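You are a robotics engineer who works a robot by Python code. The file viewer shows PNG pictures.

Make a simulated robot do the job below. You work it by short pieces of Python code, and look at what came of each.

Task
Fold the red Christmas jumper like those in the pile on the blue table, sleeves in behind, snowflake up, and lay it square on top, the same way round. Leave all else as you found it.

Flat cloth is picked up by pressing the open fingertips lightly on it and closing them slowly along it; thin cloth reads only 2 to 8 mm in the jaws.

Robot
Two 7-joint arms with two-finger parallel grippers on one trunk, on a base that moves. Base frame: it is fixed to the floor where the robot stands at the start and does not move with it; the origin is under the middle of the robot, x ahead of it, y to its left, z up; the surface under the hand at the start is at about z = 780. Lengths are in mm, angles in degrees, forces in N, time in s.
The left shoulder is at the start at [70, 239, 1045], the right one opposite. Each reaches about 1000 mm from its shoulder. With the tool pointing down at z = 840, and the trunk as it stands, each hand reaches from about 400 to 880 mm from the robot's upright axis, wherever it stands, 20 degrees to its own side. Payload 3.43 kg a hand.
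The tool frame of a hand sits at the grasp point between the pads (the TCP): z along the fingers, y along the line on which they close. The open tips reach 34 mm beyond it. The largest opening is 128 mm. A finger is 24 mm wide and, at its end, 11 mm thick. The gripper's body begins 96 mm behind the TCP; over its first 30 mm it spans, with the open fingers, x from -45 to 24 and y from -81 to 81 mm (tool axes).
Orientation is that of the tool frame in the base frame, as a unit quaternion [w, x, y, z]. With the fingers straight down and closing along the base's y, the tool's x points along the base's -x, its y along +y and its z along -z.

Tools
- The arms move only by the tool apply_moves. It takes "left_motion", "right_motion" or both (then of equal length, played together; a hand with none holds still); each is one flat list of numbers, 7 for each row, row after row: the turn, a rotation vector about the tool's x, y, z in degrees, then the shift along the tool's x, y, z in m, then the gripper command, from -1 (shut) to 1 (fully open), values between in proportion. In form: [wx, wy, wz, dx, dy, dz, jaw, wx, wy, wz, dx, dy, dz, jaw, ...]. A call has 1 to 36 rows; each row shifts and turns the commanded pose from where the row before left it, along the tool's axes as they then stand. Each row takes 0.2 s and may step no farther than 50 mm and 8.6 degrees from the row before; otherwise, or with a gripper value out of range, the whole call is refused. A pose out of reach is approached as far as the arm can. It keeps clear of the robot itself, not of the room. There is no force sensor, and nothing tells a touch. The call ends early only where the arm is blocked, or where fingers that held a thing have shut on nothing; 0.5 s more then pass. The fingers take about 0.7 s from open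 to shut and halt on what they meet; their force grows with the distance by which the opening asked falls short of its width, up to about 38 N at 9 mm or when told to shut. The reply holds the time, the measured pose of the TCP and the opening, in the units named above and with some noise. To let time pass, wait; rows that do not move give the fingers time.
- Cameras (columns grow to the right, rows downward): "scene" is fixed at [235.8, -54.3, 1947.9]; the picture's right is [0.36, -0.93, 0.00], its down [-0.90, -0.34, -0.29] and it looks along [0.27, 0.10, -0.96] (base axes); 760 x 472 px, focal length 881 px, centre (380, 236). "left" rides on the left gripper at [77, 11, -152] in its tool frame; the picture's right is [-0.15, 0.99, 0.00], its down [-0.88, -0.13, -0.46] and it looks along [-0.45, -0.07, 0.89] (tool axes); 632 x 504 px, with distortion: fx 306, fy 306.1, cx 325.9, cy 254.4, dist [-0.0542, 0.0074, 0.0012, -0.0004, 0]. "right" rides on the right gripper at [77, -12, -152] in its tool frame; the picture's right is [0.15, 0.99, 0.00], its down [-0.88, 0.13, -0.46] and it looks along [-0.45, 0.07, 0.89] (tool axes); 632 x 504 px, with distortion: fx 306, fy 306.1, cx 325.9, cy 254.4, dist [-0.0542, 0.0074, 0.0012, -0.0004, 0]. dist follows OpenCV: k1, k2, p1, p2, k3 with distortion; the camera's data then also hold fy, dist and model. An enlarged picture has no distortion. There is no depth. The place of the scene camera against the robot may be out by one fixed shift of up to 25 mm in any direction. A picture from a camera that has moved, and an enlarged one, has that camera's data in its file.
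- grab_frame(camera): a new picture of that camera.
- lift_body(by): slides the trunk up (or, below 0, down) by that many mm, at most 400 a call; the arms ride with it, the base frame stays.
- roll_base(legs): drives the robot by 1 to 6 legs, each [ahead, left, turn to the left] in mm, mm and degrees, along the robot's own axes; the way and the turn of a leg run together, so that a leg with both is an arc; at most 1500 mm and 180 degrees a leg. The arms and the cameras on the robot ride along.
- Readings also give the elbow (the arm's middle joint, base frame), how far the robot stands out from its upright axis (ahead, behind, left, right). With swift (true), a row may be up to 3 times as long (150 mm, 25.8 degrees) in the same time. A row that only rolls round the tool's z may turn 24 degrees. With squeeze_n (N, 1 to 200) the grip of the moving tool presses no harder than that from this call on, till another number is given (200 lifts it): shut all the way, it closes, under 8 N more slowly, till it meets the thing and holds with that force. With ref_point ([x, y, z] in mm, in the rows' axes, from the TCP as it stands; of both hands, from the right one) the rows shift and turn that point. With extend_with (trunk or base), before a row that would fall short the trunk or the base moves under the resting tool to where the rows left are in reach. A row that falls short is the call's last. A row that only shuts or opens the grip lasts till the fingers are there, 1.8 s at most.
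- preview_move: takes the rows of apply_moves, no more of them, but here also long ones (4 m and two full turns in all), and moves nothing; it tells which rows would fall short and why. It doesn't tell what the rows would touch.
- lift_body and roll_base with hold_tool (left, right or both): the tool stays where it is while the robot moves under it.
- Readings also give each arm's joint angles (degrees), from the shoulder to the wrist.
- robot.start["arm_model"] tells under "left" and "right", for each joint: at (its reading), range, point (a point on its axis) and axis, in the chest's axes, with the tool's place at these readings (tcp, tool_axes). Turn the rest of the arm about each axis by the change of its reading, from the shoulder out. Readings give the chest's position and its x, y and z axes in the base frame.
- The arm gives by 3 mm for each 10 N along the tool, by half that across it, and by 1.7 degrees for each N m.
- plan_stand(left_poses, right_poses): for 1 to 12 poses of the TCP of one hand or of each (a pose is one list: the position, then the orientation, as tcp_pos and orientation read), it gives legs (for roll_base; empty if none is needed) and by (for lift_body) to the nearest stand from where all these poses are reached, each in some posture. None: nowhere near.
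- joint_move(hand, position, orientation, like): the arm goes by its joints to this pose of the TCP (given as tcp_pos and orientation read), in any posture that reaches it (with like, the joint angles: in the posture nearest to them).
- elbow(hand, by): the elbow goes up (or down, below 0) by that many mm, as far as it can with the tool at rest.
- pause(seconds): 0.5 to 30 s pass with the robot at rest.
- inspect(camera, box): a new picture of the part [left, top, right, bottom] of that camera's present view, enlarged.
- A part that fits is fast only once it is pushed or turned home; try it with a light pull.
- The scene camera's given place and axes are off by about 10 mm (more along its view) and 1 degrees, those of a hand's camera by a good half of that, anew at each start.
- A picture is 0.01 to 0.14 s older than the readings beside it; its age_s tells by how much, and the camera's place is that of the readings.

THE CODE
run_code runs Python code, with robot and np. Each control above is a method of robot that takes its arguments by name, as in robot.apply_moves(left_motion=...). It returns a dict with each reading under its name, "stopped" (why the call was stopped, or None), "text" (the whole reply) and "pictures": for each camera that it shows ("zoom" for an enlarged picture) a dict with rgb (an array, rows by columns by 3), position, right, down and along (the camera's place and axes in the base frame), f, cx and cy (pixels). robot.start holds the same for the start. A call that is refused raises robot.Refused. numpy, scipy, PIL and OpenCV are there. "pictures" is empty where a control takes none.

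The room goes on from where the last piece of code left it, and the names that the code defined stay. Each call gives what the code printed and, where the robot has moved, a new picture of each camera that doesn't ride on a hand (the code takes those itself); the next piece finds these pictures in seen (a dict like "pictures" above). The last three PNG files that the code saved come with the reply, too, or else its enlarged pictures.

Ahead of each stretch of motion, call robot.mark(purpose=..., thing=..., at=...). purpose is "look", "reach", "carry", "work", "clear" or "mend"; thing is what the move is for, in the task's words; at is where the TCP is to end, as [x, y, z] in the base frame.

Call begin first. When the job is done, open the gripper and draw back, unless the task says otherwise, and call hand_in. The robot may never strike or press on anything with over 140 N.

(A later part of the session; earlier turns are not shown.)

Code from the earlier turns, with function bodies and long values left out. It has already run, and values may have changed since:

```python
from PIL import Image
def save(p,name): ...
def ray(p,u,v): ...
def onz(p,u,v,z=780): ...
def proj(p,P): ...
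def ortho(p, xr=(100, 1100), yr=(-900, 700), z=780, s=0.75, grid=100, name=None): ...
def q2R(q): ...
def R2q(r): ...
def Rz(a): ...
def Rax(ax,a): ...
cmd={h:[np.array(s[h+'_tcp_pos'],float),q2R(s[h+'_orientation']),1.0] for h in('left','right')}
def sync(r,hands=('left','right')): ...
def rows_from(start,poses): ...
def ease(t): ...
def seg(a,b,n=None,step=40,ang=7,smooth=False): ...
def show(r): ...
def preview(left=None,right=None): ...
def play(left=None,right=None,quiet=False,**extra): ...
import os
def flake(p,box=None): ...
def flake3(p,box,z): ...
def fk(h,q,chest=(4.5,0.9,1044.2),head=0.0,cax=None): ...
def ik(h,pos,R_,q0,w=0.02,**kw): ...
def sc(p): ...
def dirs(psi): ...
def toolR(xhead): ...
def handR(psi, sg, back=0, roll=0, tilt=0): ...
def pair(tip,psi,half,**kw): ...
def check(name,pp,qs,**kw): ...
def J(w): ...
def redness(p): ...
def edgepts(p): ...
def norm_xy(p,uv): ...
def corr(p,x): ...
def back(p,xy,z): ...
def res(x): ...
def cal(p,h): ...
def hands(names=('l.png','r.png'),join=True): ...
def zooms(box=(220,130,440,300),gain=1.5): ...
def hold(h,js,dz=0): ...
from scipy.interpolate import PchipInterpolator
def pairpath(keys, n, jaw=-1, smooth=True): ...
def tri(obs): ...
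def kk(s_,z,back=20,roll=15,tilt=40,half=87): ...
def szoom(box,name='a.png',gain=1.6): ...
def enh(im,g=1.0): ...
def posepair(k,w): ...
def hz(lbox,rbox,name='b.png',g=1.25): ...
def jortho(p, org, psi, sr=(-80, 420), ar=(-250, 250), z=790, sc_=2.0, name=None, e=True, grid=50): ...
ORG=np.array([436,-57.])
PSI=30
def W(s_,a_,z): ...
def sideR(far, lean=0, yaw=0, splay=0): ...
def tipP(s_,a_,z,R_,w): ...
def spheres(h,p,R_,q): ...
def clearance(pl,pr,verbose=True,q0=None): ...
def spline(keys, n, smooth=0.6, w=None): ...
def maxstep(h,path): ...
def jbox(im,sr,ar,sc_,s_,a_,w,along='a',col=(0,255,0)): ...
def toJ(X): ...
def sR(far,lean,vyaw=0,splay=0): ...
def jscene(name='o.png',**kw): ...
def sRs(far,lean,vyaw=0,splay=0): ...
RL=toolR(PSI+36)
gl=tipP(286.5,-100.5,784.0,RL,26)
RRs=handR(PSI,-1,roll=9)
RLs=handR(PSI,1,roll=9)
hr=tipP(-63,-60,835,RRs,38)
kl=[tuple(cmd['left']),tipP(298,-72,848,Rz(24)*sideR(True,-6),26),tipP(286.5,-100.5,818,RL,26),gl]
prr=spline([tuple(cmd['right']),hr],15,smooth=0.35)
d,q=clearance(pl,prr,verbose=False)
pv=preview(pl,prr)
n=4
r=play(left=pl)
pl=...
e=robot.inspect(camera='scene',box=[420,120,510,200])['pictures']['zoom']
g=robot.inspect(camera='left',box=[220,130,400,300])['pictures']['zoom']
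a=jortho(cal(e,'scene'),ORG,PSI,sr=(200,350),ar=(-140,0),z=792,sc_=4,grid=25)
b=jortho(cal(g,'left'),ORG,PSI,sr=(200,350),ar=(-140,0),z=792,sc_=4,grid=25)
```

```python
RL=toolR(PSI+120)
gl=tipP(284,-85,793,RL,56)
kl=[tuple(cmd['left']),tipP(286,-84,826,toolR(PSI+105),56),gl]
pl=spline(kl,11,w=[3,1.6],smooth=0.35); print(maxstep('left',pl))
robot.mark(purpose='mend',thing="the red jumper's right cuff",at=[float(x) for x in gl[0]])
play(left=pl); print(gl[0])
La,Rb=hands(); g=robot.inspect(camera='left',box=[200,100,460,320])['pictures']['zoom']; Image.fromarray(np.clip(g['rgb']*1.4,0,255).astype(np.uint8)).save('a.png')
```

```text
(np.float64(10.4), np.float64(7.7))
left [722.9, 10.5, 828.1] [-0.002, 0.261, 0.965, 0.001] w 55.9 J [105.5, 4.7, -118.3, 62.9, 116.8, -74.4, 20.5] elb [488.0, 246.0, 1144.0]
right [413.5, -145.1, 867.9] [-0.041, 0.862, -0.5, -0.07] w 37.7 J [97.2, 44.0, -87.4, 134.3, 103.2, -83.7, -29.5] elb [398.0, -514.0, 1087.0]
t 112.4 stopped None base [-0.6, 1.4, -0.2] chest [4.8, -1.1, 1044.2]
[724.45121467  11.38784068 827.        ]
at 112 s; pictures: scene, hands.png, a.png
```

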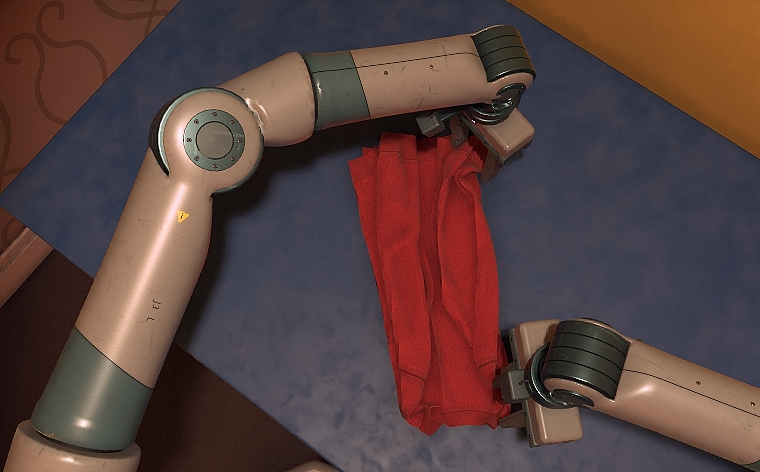

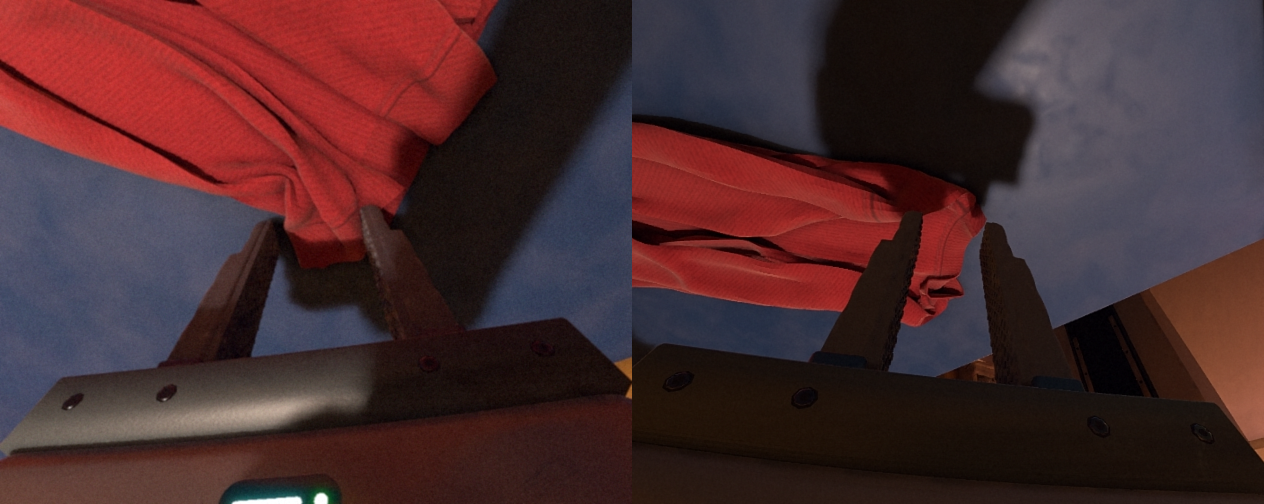

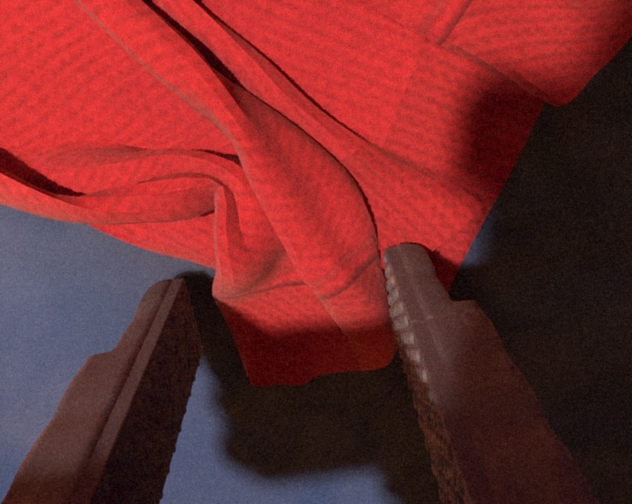

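```python
n=6
pl=[tipP(284+14*(i+1)/n,-85+8*(i+1)/n,791.5,RL,56-(56-5)*(i+1)/n) for i in range(n)]+[tipP(298.5,-77,791.7,RL,0)]
r=play(left=pl)
if r['left_grip_width']>2:
    pl=spline([tuple(cmd['left']),tipP(300,-72,804,toolR(PSI+126),0),tipP(305,-58,815,toolR(PSI+141),0)],4)
    play(left=pl)
La,Rb=hands(); g=robot.inspect(camera='left',box=[200,100,460,320])['pictures']['zoom']; Image.fromarray(np.clip(g['rgb']*1.4,0,255).astype(np.uint8)).save('a.png')
```

```text
left [732.2, 24.8, 826.7] [0.0, 0.259, 0.966, 0.002] w 4.6 J [105.0, 5.7, -118.2, 61.9, 116.2, -74.6, 18.9] elb [489.0, 254.0, 1140.0]
right [413.6, -145.1, 867.9] [-0.041, 0.862, -0.5, -0.07] w 37.7 J [97.2, 44.0, -87.4, 134.3, 103.2, -83.7, -29.5] elb [398.0, -514.0, 1087.0]
t 114.1 stopped None base [-0.6, 1.4, -0.2] chest [4.7, -1.1, 1044.2]
left [727.9, 44.6, 849.7] [0.001, 0.079, 0.997, 0.001] w 4.4 J [108.4, 7.9, -120.3, 65.0, 118.8, -74.2, 39.1] elb [482.0, 271.0, 1164.0]
right [413.7, -144.9, 867.9] [-0.041, 0.862, -0.5, -0.07] w 37.7 J [97.2, 44.0, -87.4, 134.3, 103.2, -83.7, -29.5] elb [398.0, -514.0, 1087.0]
t 115.5 stopped None base [-0.6, 1.4, -0.2] chest [4.8, -0.9, 1044.3]
at 116 s; pictures: scene, hands.png, a.png
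```

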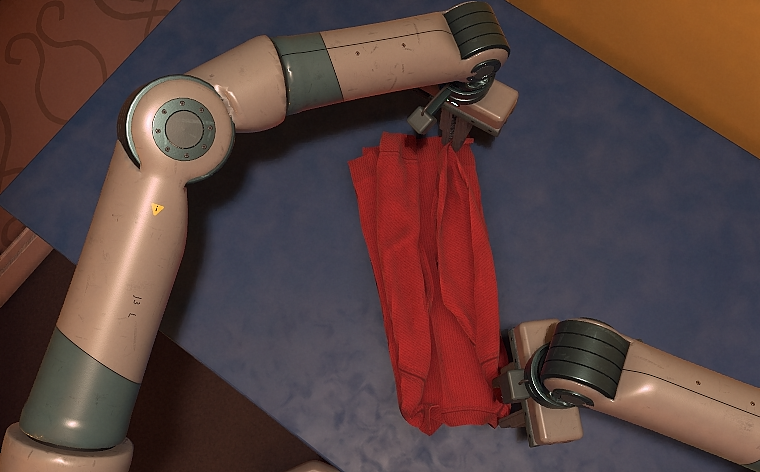

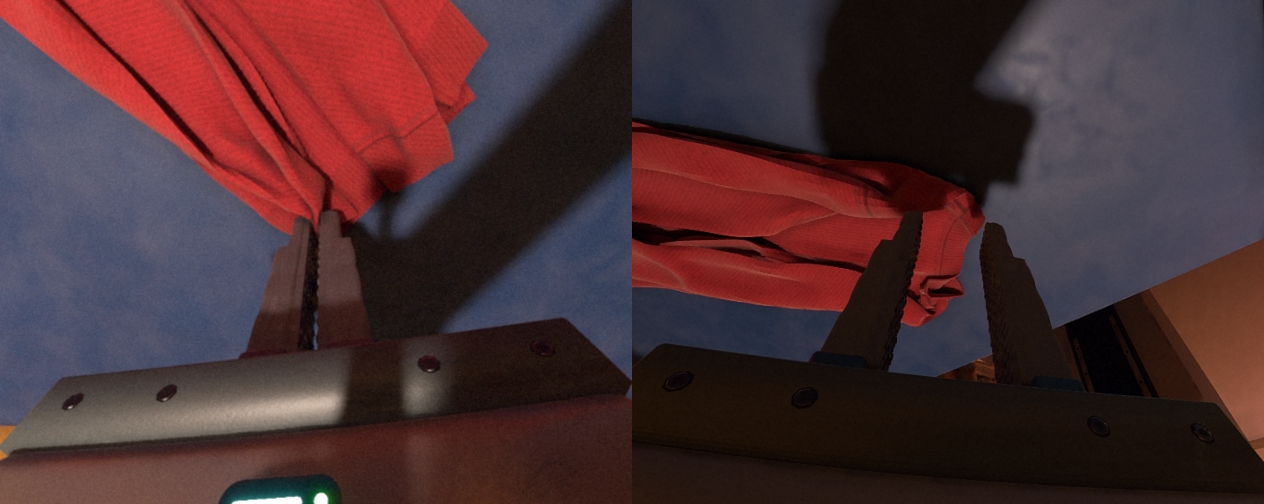

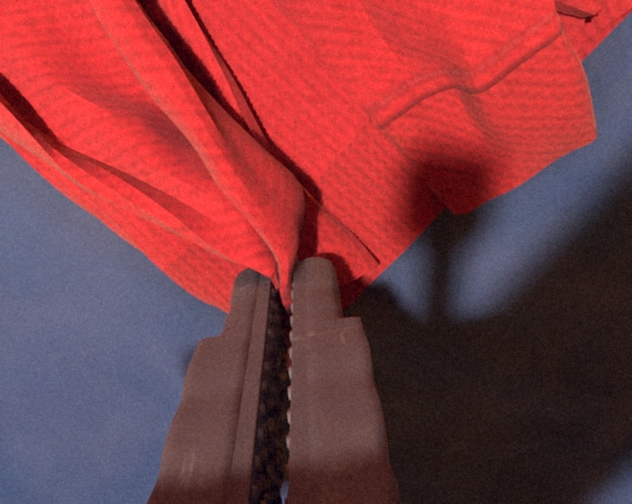

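```python
pl=[tipP(307,-53,809,toolR(PSI+149),0),tipP(308,-50,802,toolR(PSI+156),0),tipP(308,-49,798,toolR(PSI+158),0)]
robot.mark(purpose='mend',thing="the red jumper's right cuff",at=[float(x) for x in pl[-1][0]])
play(left=pl,quiet=True)
hl=tipP(-57,59,835,RLs,38)
p1=[tipP(308,-49,799,toolR(PSI+158),26),tipP(308,-49,803,toolR(PSI+158),26),tipP(308,-49,820,toolR(PSI+156),28)]
p2=spline([p1[-1],tipP(280,-32,862,toolR(PSI+143),32),tipP(100,55,880,handR(PSI,1,roll=6,back=-18),38),tipP(-45,60,850,RLs,38),hl],14,w=[2.2,5,4,1.2],smooth=0.3)
pl=p1+p2; print(maxstep('left',pl))
d,q=clearance(pl,[tuple(cmd['right'])]*len(pl),verbose=False); print(d,q[0].round())
pv=preview(left=pl)
if 'every row is in reach' in pv['text'] and d>25 and maxstep('left',pl)[0]<50 and maxstep('left',pl)[1]<8.6:
    robot.mark(purpose='clear',thing="the red jumper's right cuff",at=[float(x) for x in p1[-1][0]])
    robot.mark(purpose='reach',thing="the red jumper's shoulders",at=[float(x) for x in hl[0]])
    play(left=pl)
    La,Rb=hands(); jscene(sr=(-100,400));
```

```text
(np.float64(47.1), np.float64(7.2))
64.41791489143556 [ 123.   10. -110.  136.   97.  -54.   61.]
every row is in reach
left [352.8, -29.9, 869.0] [0.068, 0.498, 0.863, -0.038] w 38.4 J [124.3, 8.9, -109.9, 136.2, 97.0, -52.8, 61.8] elb [430.0, 275.0, 1278.0]
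right [413.6, -145.0, 867.9] [-0.041, 0.863, -0.499, -0.07] w 37.7 J [97.0, 44.0, -87.5, 134.1, 103.1, -83.7, -29.6] elb [398.0, -514.0, 1087.0]
t 125.4 stopped None base [-0.6, 1.4, -0.2] chest [3.9, -1.0, 1045.1]
at 125 s; pictures: scene, hands.png, o.png
```

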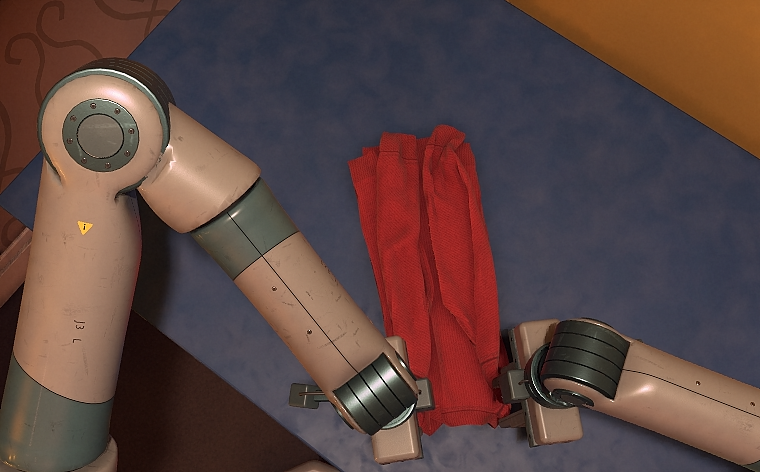

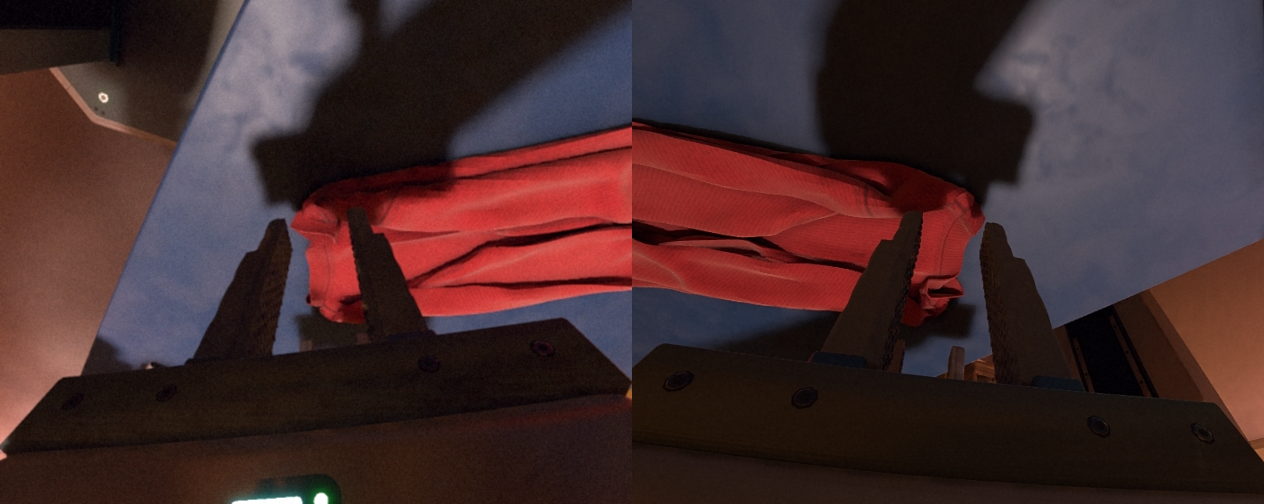

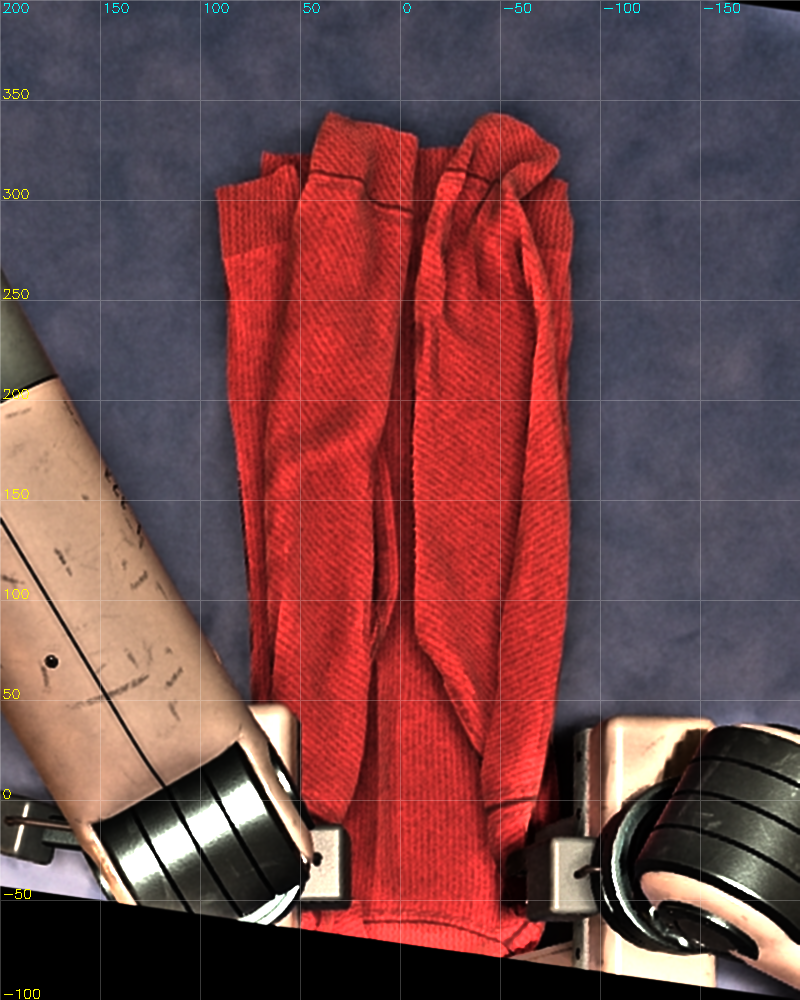

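```python
zl=robot.inspect(camera='left',box=[260,150,440,340])['pictures']['zoom']; zr=robot.inspect(camera='right',box=[200,140,390,340])['pictures']['zoom']
a=jortho(cal(zl,'left'),ORG,PSI,sr=(-110,20),ar=(-20,110),z=792,sc_=4.5,grid=25); jbox(a,(-110,20),(-20,110),4.5,-57,59,38,'s')
b=jortho(cal(zr,'right'),ORG,PSI,sr=(-110,20),ar=(-110,20),z=792,sc_=4.5,grid=25); jbox(b,(-110,20),(-110,20),4.5,-63,-60,38,'s')
Image.fromarray(np.hstack([a,b])).save('o.png')
Image.fromarray(np.clip(np.hstack([zl['rgb']*1.2,zr['rgb']*1.7]),0,255).astype(np.uint8)).save('a.png')
```

```text
at 125 s; pictures: o.png, a.png
```

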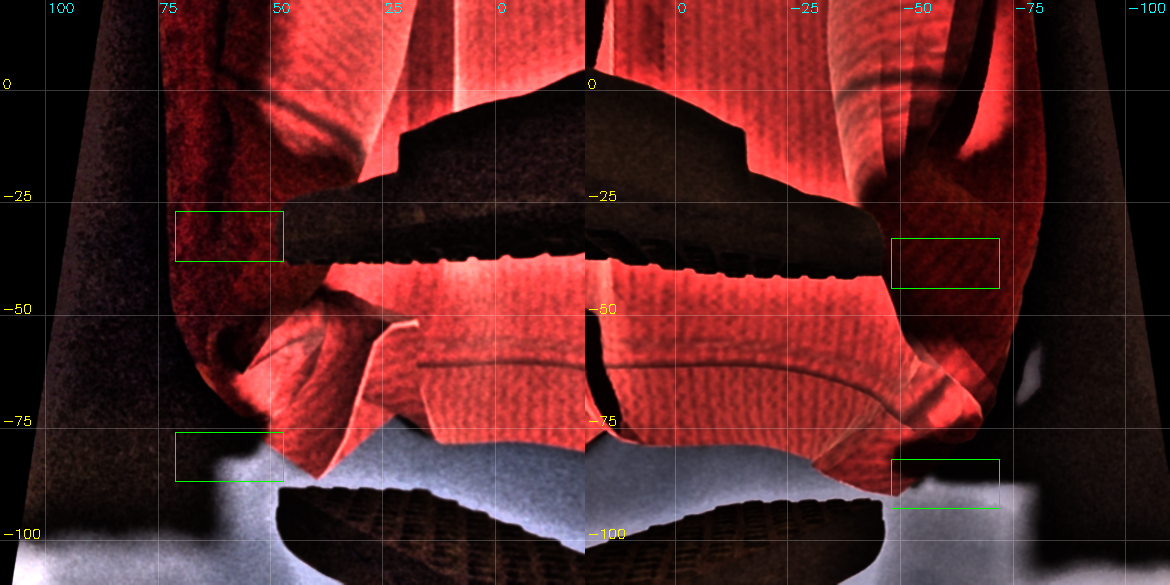

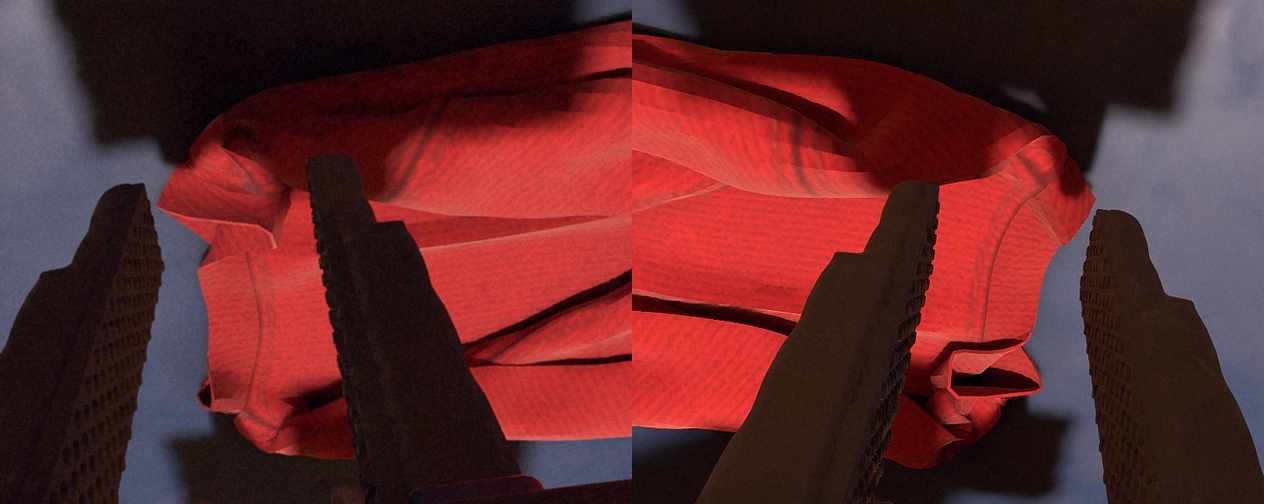

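```python
RL=handR(PSI,1,roll=8,tilt=6); RR=handR(PSI,-1,roll=8,tilt=6)
gl=tipP(-56,60,786,RL,38); gr=tipP(-62,-62,786,RR,38)
pl=seg(cmd['left'],gl,n=5,smooth=True); prr=seg(cmd['right'],gr,n=5,smooth=True)
d,q=clearance(pl,prr,verbose=False); print(d,q[0].round(),q[1].round())
pv=preview(pl,prr)
if 'every row is in reach' in pv['text'] and d>25:
    robot.mark(purpose='reach',thing="the red jumper's shoulders",at=[float(x) for x in gl[0]])
    r=play(pl,prr); print(gl[0],gr[0])
    zooms((200,110,460,310),1.6); os.replace('zooms.png','z_before.png')
    n=5
    pl=[tipP(-56+10*(i+1)/n,60,785.5,RL,38-(38-5)*(i+1)/n) for i in range(n)]+[tipP(-45.5,60,785.7,RL,0)]
    prr=[tipP(-62+10*(i+1)/n,-62,785.5,RR,38-(38-5)*(i+1)/n) for i in range(n)]+[tipP(-51.5,-62,785.7,RR,0)]
    if r['stopped'] is None:
        play(pl,prr); La,Rb=hands(); zooms((200,110,460,310),1.6);
```

```text
61.24571412935812 [ 121.    2. -115.  137.   85.  -55.   72.] [ 92.  46. -91. 139.  90. -80. -28.]
every row is in reach
left [350.2, -30.4, 820.1] [0.087, 0.502, 0.861, 0.011] w 38.4 J [122.6, 1.0, -115.1, 137.8, 85.2, -53.9, 73.7] elb [439.1, 218.0, 1264.0]
right [411.8, -147.5, 819.1] [-0.082, 0.864, -0.495, -0.034] w 37.7 J [91.7, 46.1, -90.3, 139.6, 89.4, -79.8, -26.7] elb [390.0, -526.0, 1054.0]
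t 126.9 stopped None base [-0.6, 1.4, -0.2] chest [3.7, -1.2, 1044.2]
[352.08876151 -30.70023317 819.48467141] [ 412.62449452 -147.55119842  819.48467141]
left [359.5, -25.4, 819.8] [0.085, 0.502, 0.861, 0.011] w 2.7 J [122.3, 2.4, -116.0, 137.0, 85.7, -53.7, 71.2] elb [440.0, 228.0, 1262.0]
right [420.7, -142.9, 818.9] [-0.083, 0.864, -0.495, -0.036] w 5.4 J [91.5, 45.4, -90.2, 137.8, 89.7, -79.6, -27.9] elb [394.0, -522.0, 1053.0]
t 133.5 stopped None base [-0.6, 1.4, -0.2] chest [3.4, -1.2, 1044.2]
at 134 s; pictures: scene, z_before.png, hands.png, zooms.png
```

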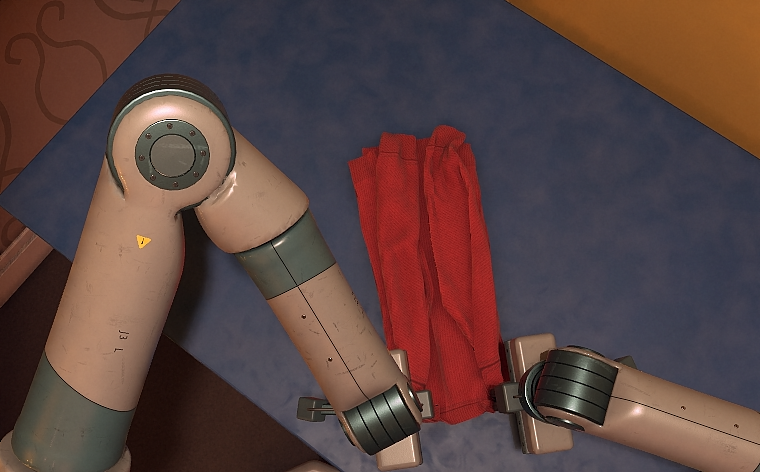

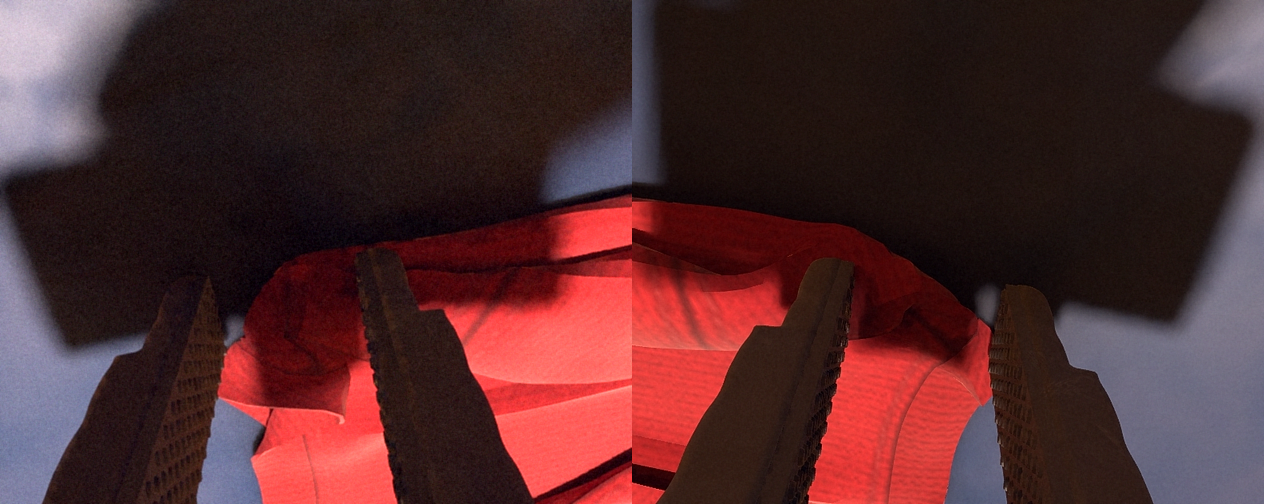

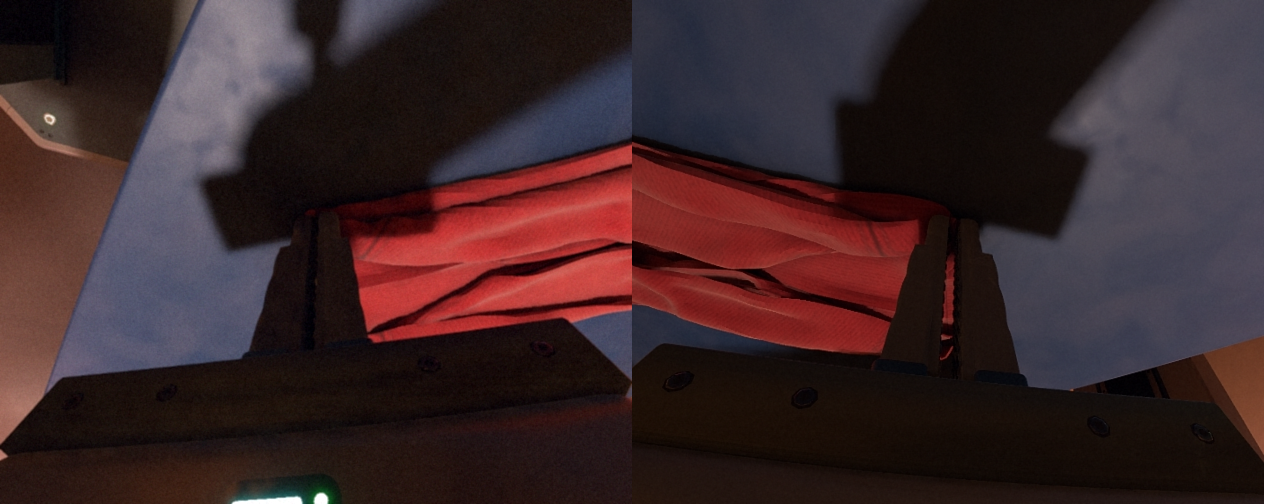

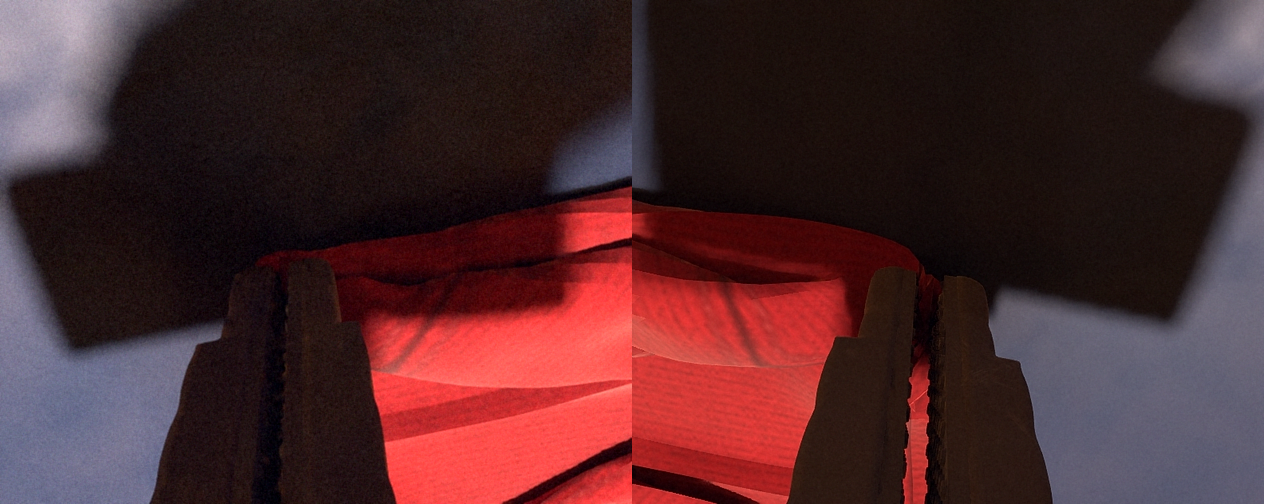

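```python
def two(keys,n,smooth=0.5):
    # keys: sL,aL,sR,aR,z,rollL,rollR,tiltL,tiltR,w
    K=np.array(keys,float); d=np.r_[0,np.cumsum(np.hypot(np.diff(K[:,0]),np.diff(K[:,4]))+1e-3)]; f=PchipInterpolator(d/d[-1],K); pl=[];pr=[]
    for i in range(1,n+1):
        t=i/n; k=f(min(1,(1-smooth)*t+smooth*ease(t)))
        pl.append(tipP(k[0],k[1],k[4],handR(PSI,1,roll=k[5],tilt=k[7]),k[9] if k[9]>1 else 0)); pr.append(tipP(k[2],k[3],k[4],handR(PSI,-1,roll=k[6],tilt=k[8]),k[9] if k[9]>1 else 0))
    return pl,pr
f0=[-45.5,60,-51.5,-62,785.7,8,8,6,6,0]; f1=[-32,62,-38,-63,822,8,8,5,5,0]; f2=[30,65,24,-64,892,8,8,3,3,0]
pl,prr=two([f0,f1,f2],7)
robot.mark(purpose='work',thing="the red jumper (fold in half)",at=[float(x) for x in pl[-1][0]])
play(pl,prr); La,Rb=hands(); zooms((180,110,480,340),1.6);
```

```text
left [423.7, 17.3, 926.1] [0.073, 0.501, 0.862, -0.01] w 2.7 J [128.7, 18.9, -110.6, 129.2, 108.1, -59.9, 40.9] elb [401.0, 349.0, 1296.0]
right [489.0, -104.9, 925.1] [-0.06, 0.864, -0.497, -0.048] w 3.1 J [101.3, 36.7, -84.8, 119.9, 105.8, -87.2, -35.8] elb [425.0, -469.0, 1119.0]
t 135.6 stopped None base [-0.6, 1.4, -0.2] chest [4.0, -0.7, 1045.0]
at 136 s; pictures: scene, hands.png, zooms.png
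```

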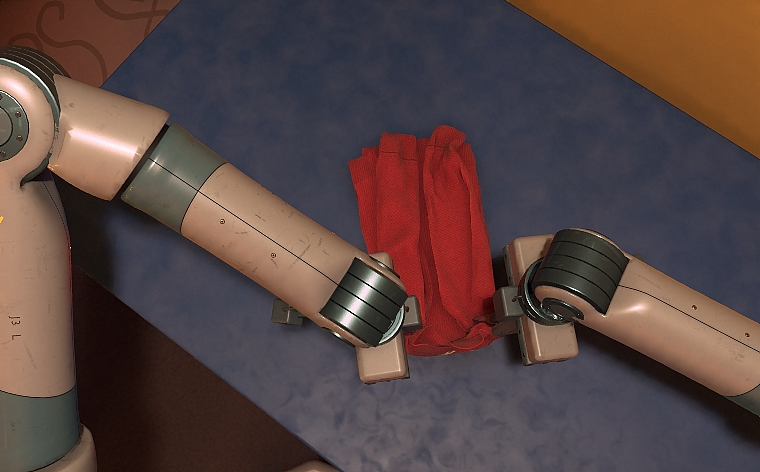

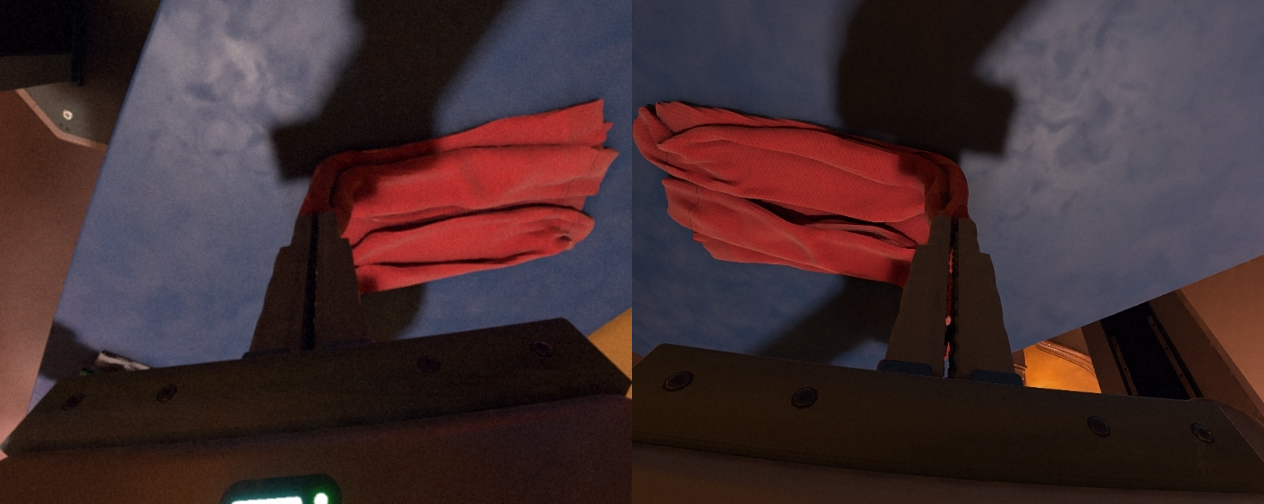

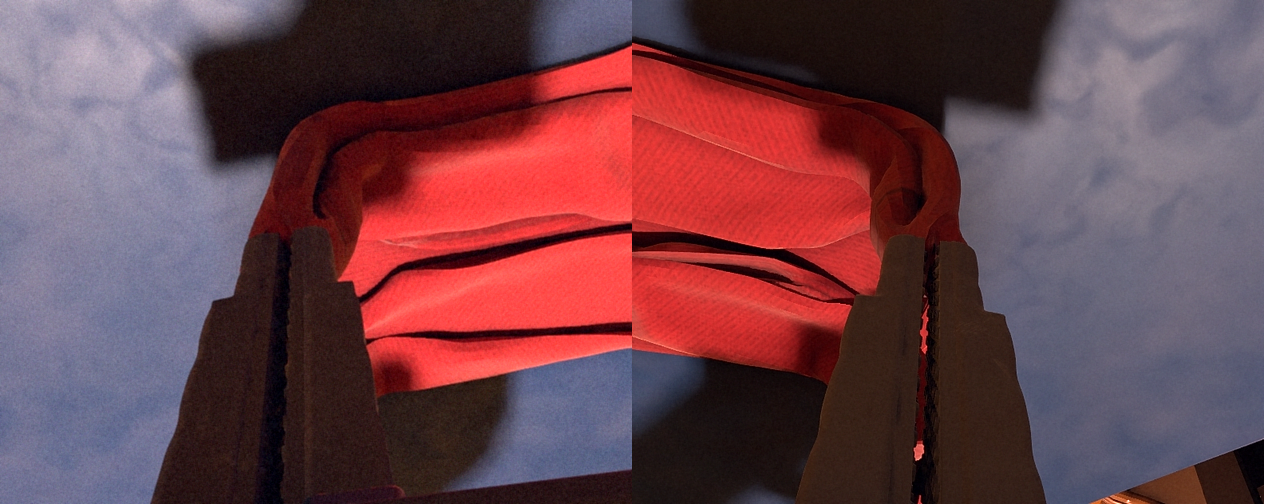

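```python
f3=[90,66,86,-64,950,8,8,1,1,0]; f4=[150,67,147,-64,982,8,8,-1,0,0]; f5=[215,68,213,-63,945,8,8,-4,-1,0]; f6=[272,68,271,-63,887,8,8,-7,-2,0]; f7=[303,68,302,-63,845,8,8,-9,-3,0]
pl,prr=two([f2,f3,f4,f5,f6,f7],15,smooth=0.4); print(maxstep('left',pl),maxstep('right',prr))
d,q=clearance(pl,prr,verbose=False); print(d,q[0].round(),q[1].round())
pv=preview(pl,prr)
if 'every row is in reach' in pv['text'] and d>25:
    robot.mark(purpose='work',thing="the red jumper (fold in half)",at=[float(x) for x in pl[-1][0]])
    play(pl,prr); La,Rb=hands(); jscene(sr=(50,400),z=805); hz([120,110,420,350],[220,110,520,350]);
```

```text
(np.float64(30.900000000000002), np.float64(1.2)) (np.float64(30.8), np.float64(0.5))
68.37120233181312 [ 109.   31. -112.   84.  118.  -75.  -14.] [ 96.  -2. -91.  42. 103. -95. -76.]
every row is in reach
left [666.0, 159.7, 879.7] [0.021, 0.494, 0.863, -0.102] w 2.7 J [109.5, 31.4, -112.0, 85.3, 118.0, -74.2, -12.8] elb [434.0, 437.0, 1161.0]
right [732.9, 36.7, 879.0] [-0.014, 0.863, -0.499, -0.074] w 3.1 J [95.7, -0.4, -89.3, 45.0, 102.0, -94.8, -73.7] elb [496.0, -204.0, 1088.0]
t 140.1 stopped None base [-0.6, 1.4, -0.2] chest [5.4, 1.0, 1044.7]
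at 141 s; pictures: scene, hands.png, o.png, b.png
```

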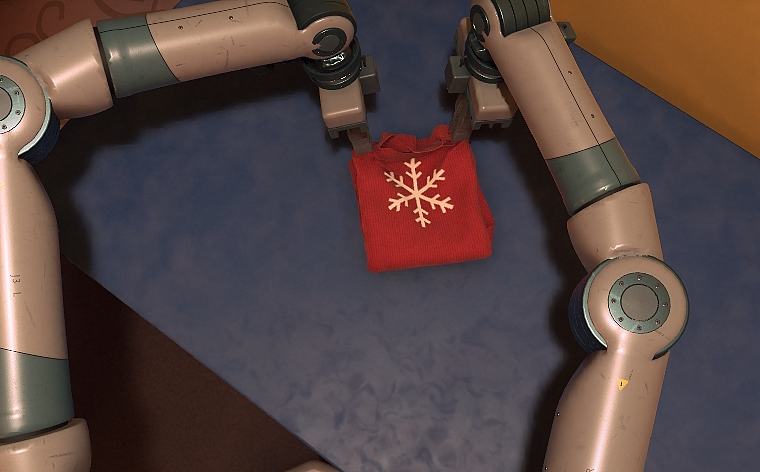

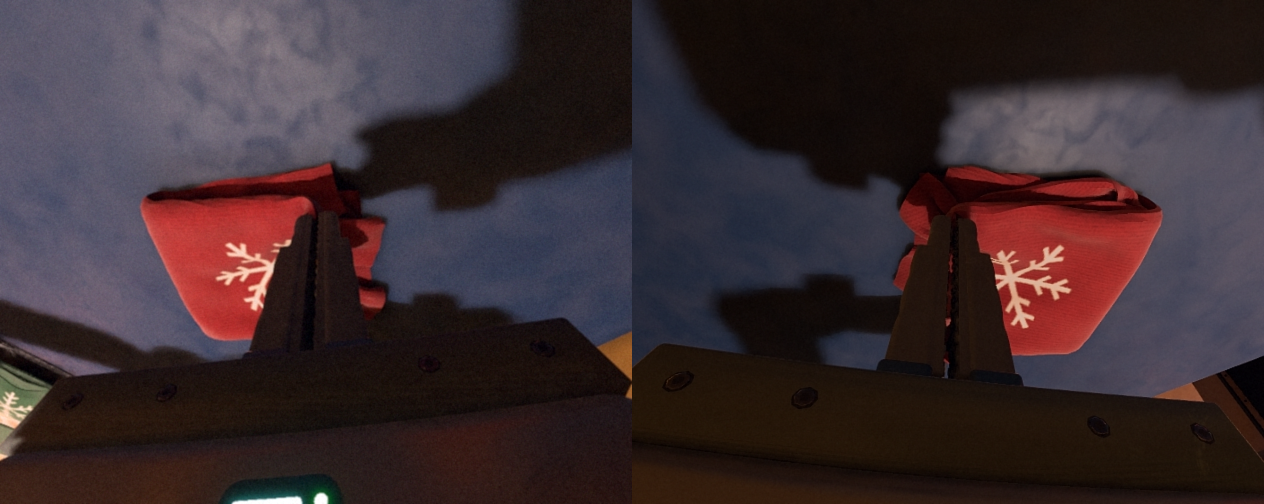

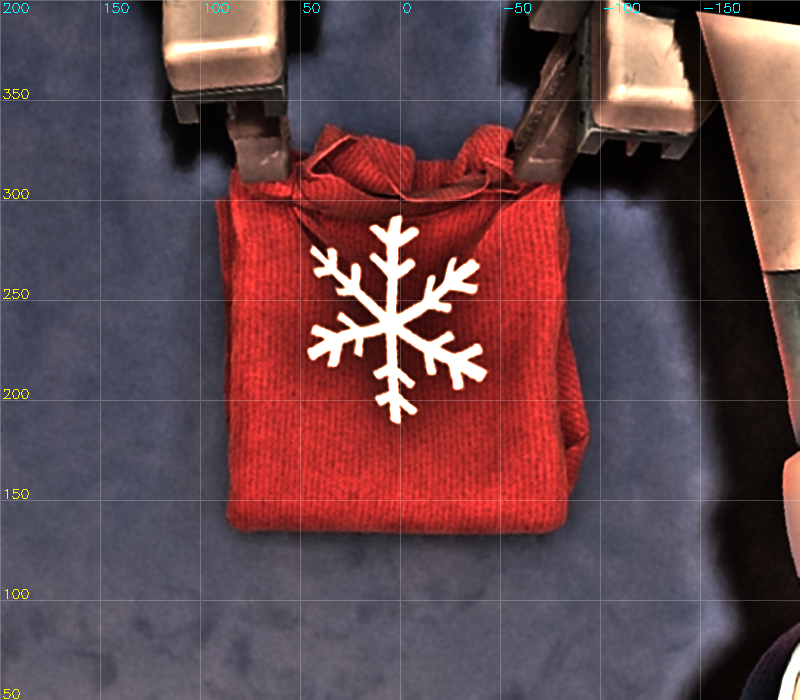

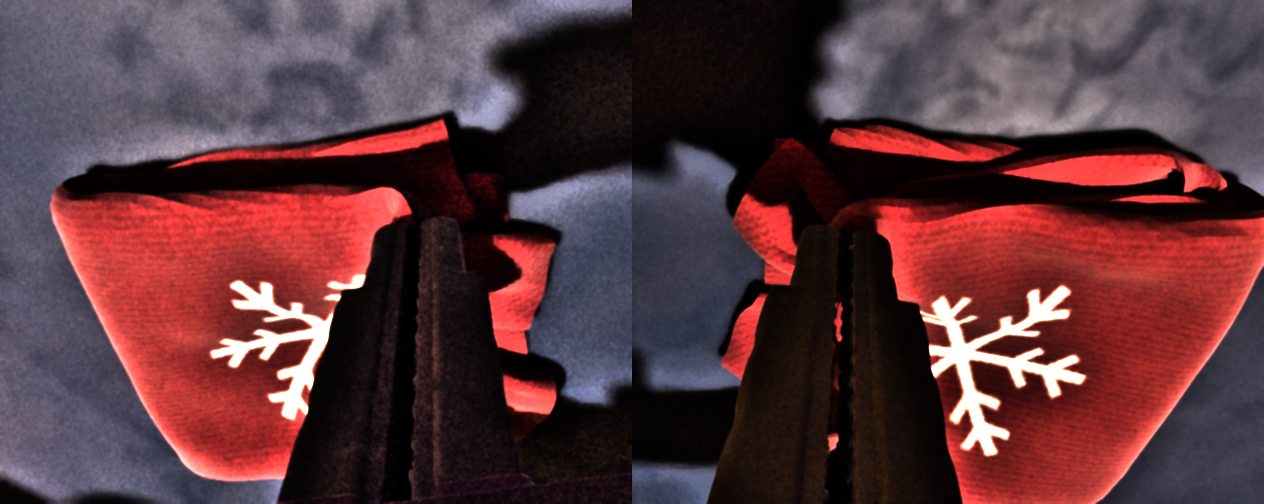

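```python
def two_rows(rows):
    return [tipP(k[0],k[1],k[4],handR(PSI,1,roll=k[5],tilt=k[7]),k[9]) for k in rows],[tipP(k[2],k[3],k[4],handR(PSI,-1,roll=k[6],tilt=k[8]),k[9]) for k in rows]
rows=[[303,69,302,-64,833,8,8,-15,-6,0],[302,70,301,-65,820,8,8,-21,-8,0],[301,71,300,-66,809,8,8,-26,-9,0],[301,71,300,-66,805,8,8,-28,-9,0],
      [305,71,304,-66,808,8,8,-28,-8,15],[307,71,306,-66,808,8,8,-28,-8,15],[318,70,318,-65,809,8,8,-26,-5,15],[333,70,333,-65,811,8,8,-22,-1,15],[345,72,345,-67,818,8,8,-16,3,15],[350,78,348,-73,840,8,8,-9,6,18],[340,92,335,-88,870,8,8,-3,6,24]]
pl,prr=two_rows(rows); print(maxstep('left',pl),maxstep('right',prr))
d,q=clearance(pl,prr); 
pv=preview(pl,prr)
```

```text
(np.float64(36.1), np.float64(7.0)) (np.float64(36.0), np.float64(4.0))
0 gap 76 err [0. 0.] [ 106.   31. -111.   79.  123.  -77.  -18.] [ 95.  -5. -90.  35. 102. -98. -79.] low 933
1 gap 81 err [0. 0.] [ 102.   30. -109.   73.  127.  -81.  -22.] [ 93.  -8. -91.  29. 102. -99. -82.] low 909
2 gap 87 err [0. 0.] [  99.   29. -108.   68.  130.  -84.  -25.] [  93.   -9.  -91.   26.  102. -100.  -84.] low 888
3 gap 90 err [0. 0.] [  98.   28. -108.   66.  131.  -86.  -27.] [ 92.  -9. -91.  26. 101. -99. -84.] low 880
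4 gap 91 err [0. 0.] [  98.   28. -108.   64.  131.  -86.  -27.] [ 93.  -9. -91.  26. 101. -99. -84.] low 883
5 gap 91 err [0. 0.] [  98.   28. -108.   64.  131.  -86.  -27.] [ 93. -10. -91.  24. 101. -99. -85.] low 883
6 gap 91 err [0. 0.] [  99.   27. -108.   63.  130.  -86.  -28.] [ 93.  -9. -91.  26. 101. -96. -84.] low 888
7 gap 91 err [0. 0.] [ 100.   27. -109.   63.  128.  -84.  -28.] [ 93.  -7. -91.  30. 100. -92. -83.] low 898
8 gap 91 err [0. 0.] [ 102.   29. -110.   68.  124.  -81.  -26.] [ 93.  -5. -90.  34.  99. -88. -81.] low 917
9 gap 98 err [0. 0.] [ 107.   31. -111.   75.  119.  -77.  -21.] [ 95.  -2. -89.  40.  99. -87. -79.] low 950
10 gap 122 err [0. 0.] [ 112.   34. -112.   84.  114.  -75.  -15.] [ 97.   1. -89.  43. 100. -89. -78.] low 984
every row is in reach
at 141 s; pictures: scene
```

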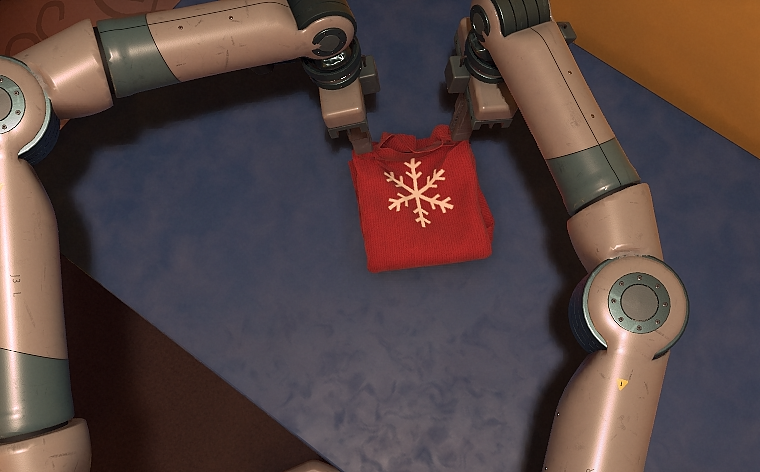

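```python
rows=[[303,69,302,-64,833,8,8,-15,-6,0],[302,70,301,-65,822,8,8,-21,-8,0],[301,71,300,-66,814,8,8,-26,-9,0],[301,71,300,-66,810,8,8,-28,-9,0]]
pl,prr=two_rows(rows)
robot.mark(purpose='work',thing="the red jumper (fold in half)",at=[float(x) for x in pl[-1][0]])
play(pl,prr); La,Rb=hands(); jscene(sr=(50,400),z=805,e=False); szoom([340,100,510,290]);
```

```text
left [671.7, 166.6, 841.0] [-0.061, 0.471, 0.846, -0.243] w 2.7 J [98.9, 29.0, -107.2, 67.3, 130.9, -85.6, -25.4] elb [456.0, 420.0, 1096.0]
right [735.5, 35.0, 843.3] [0.03, 0.859, -0.502, -0.1] w 2.9 J [92.8, -6.6, -90.3, 31.1, 101.2, -99.2, -80.8] elb [491.0, -158.0, 1065.0]
t 142.6 stopped None base [-0.6, 1.4, -0.2] chest [5.5, 1.2, 1044.7]
at 143 s; pictures: scene, hands.png, o.png, a.png
```

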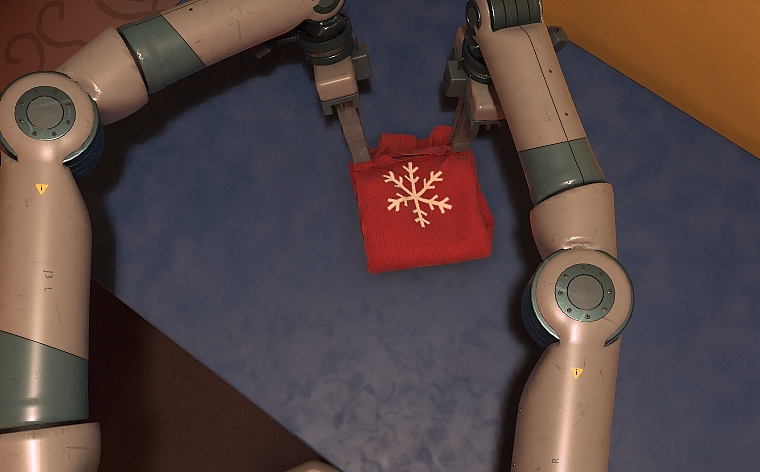

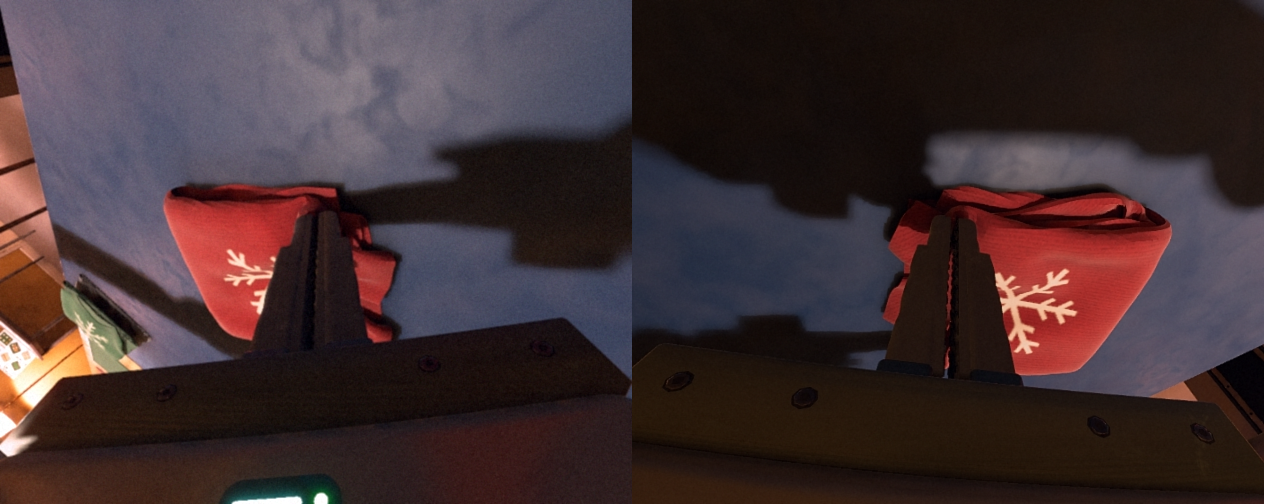

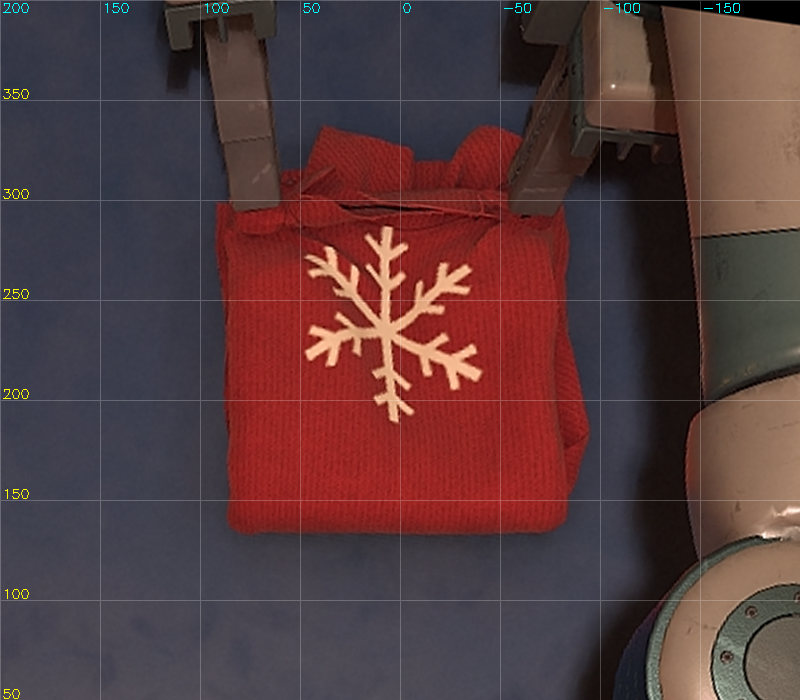

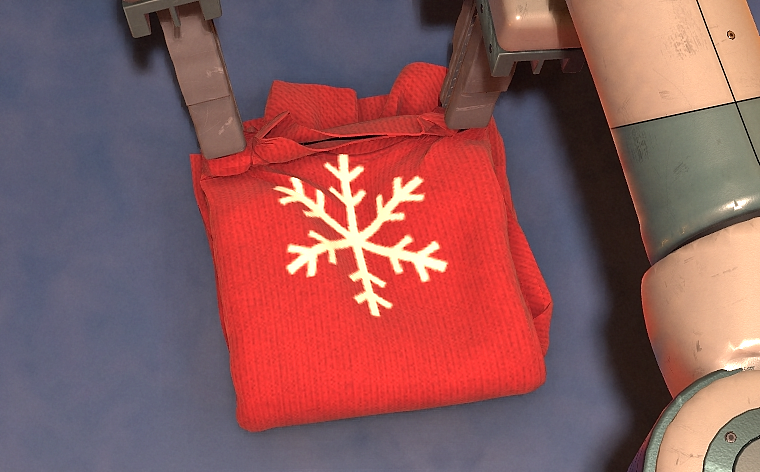

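```python
rows=[[307,71,306,-66,810,8,8,-30,-8,0],[313,71,312,-66,809,8,8,-32,-7,0],
      [317,70,316,-65,811,8,8,-32,-6,15],[319,70,318,-65,811,8,8,-32,-6,15],[330,66,329,-61,811,8,8,-29,-3,15],[344,62,343,-57,811,8,8,-24,0,15],[358,62,357,-57,815,8,8,-18,4,15],[364,72,362,-67,838,8,8,-11,7,18],[350,92,345,-88,870,8,8,-4,7,24]]
pl,prr=two_rows(rows); print(maxstep('left',pl),maxstep('right',prr))
d,q=clearance(pl,prr,verbose=False); print(d)
pv=preview(pl,prr)
if 'every row is in reach' in pv['text'] and d>25:
    robot.mark(purpose='work',thing="the red jumper (fold in half)",at=[float(x) for x in pl[1][0]])
    play(pl[:2],prr[:2],quiet=True)
    robot.mark(purpose='clear',thing="the red jumper's shoulders",at=[float(x) for x in pl[-1][0]])
    play(pl[2:],prr[2:]); La,Rb=hands(); Sz=jscene(sr=(50,400),z=805,e=False); szoom([340,100,510,290]);
```

```text
(np.float64(42.3), np.float64(7.0)) (np.float64(41.9), np.float64(4.0))
78.929042847534
every row is in reach
left [692.1, 202.1, 904.9] [0.044, 0.497, 0.864, -0.063] w 23.6 J [112.5, 33.2, -113.3, 82.7, 115.7, -75.7, -16.7] elb [421.0, 449.0, 1175.0]
right [776.6, 33.2, 903.0] [-0.088, 0.865, -0.493, -0.031] w 24.1 J [97.3, 1.0, -88.5, 43.5, 100.2, -87.6, -77.6] elb [495.0, -214.0, 1100.0]
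t 146.1 stopped None base [-0.5, 1.4, -0.2] chest [5.8, 1.1, 1043.5]
at 146 s; pictures: scene, hands.png, o.png, a.png
```

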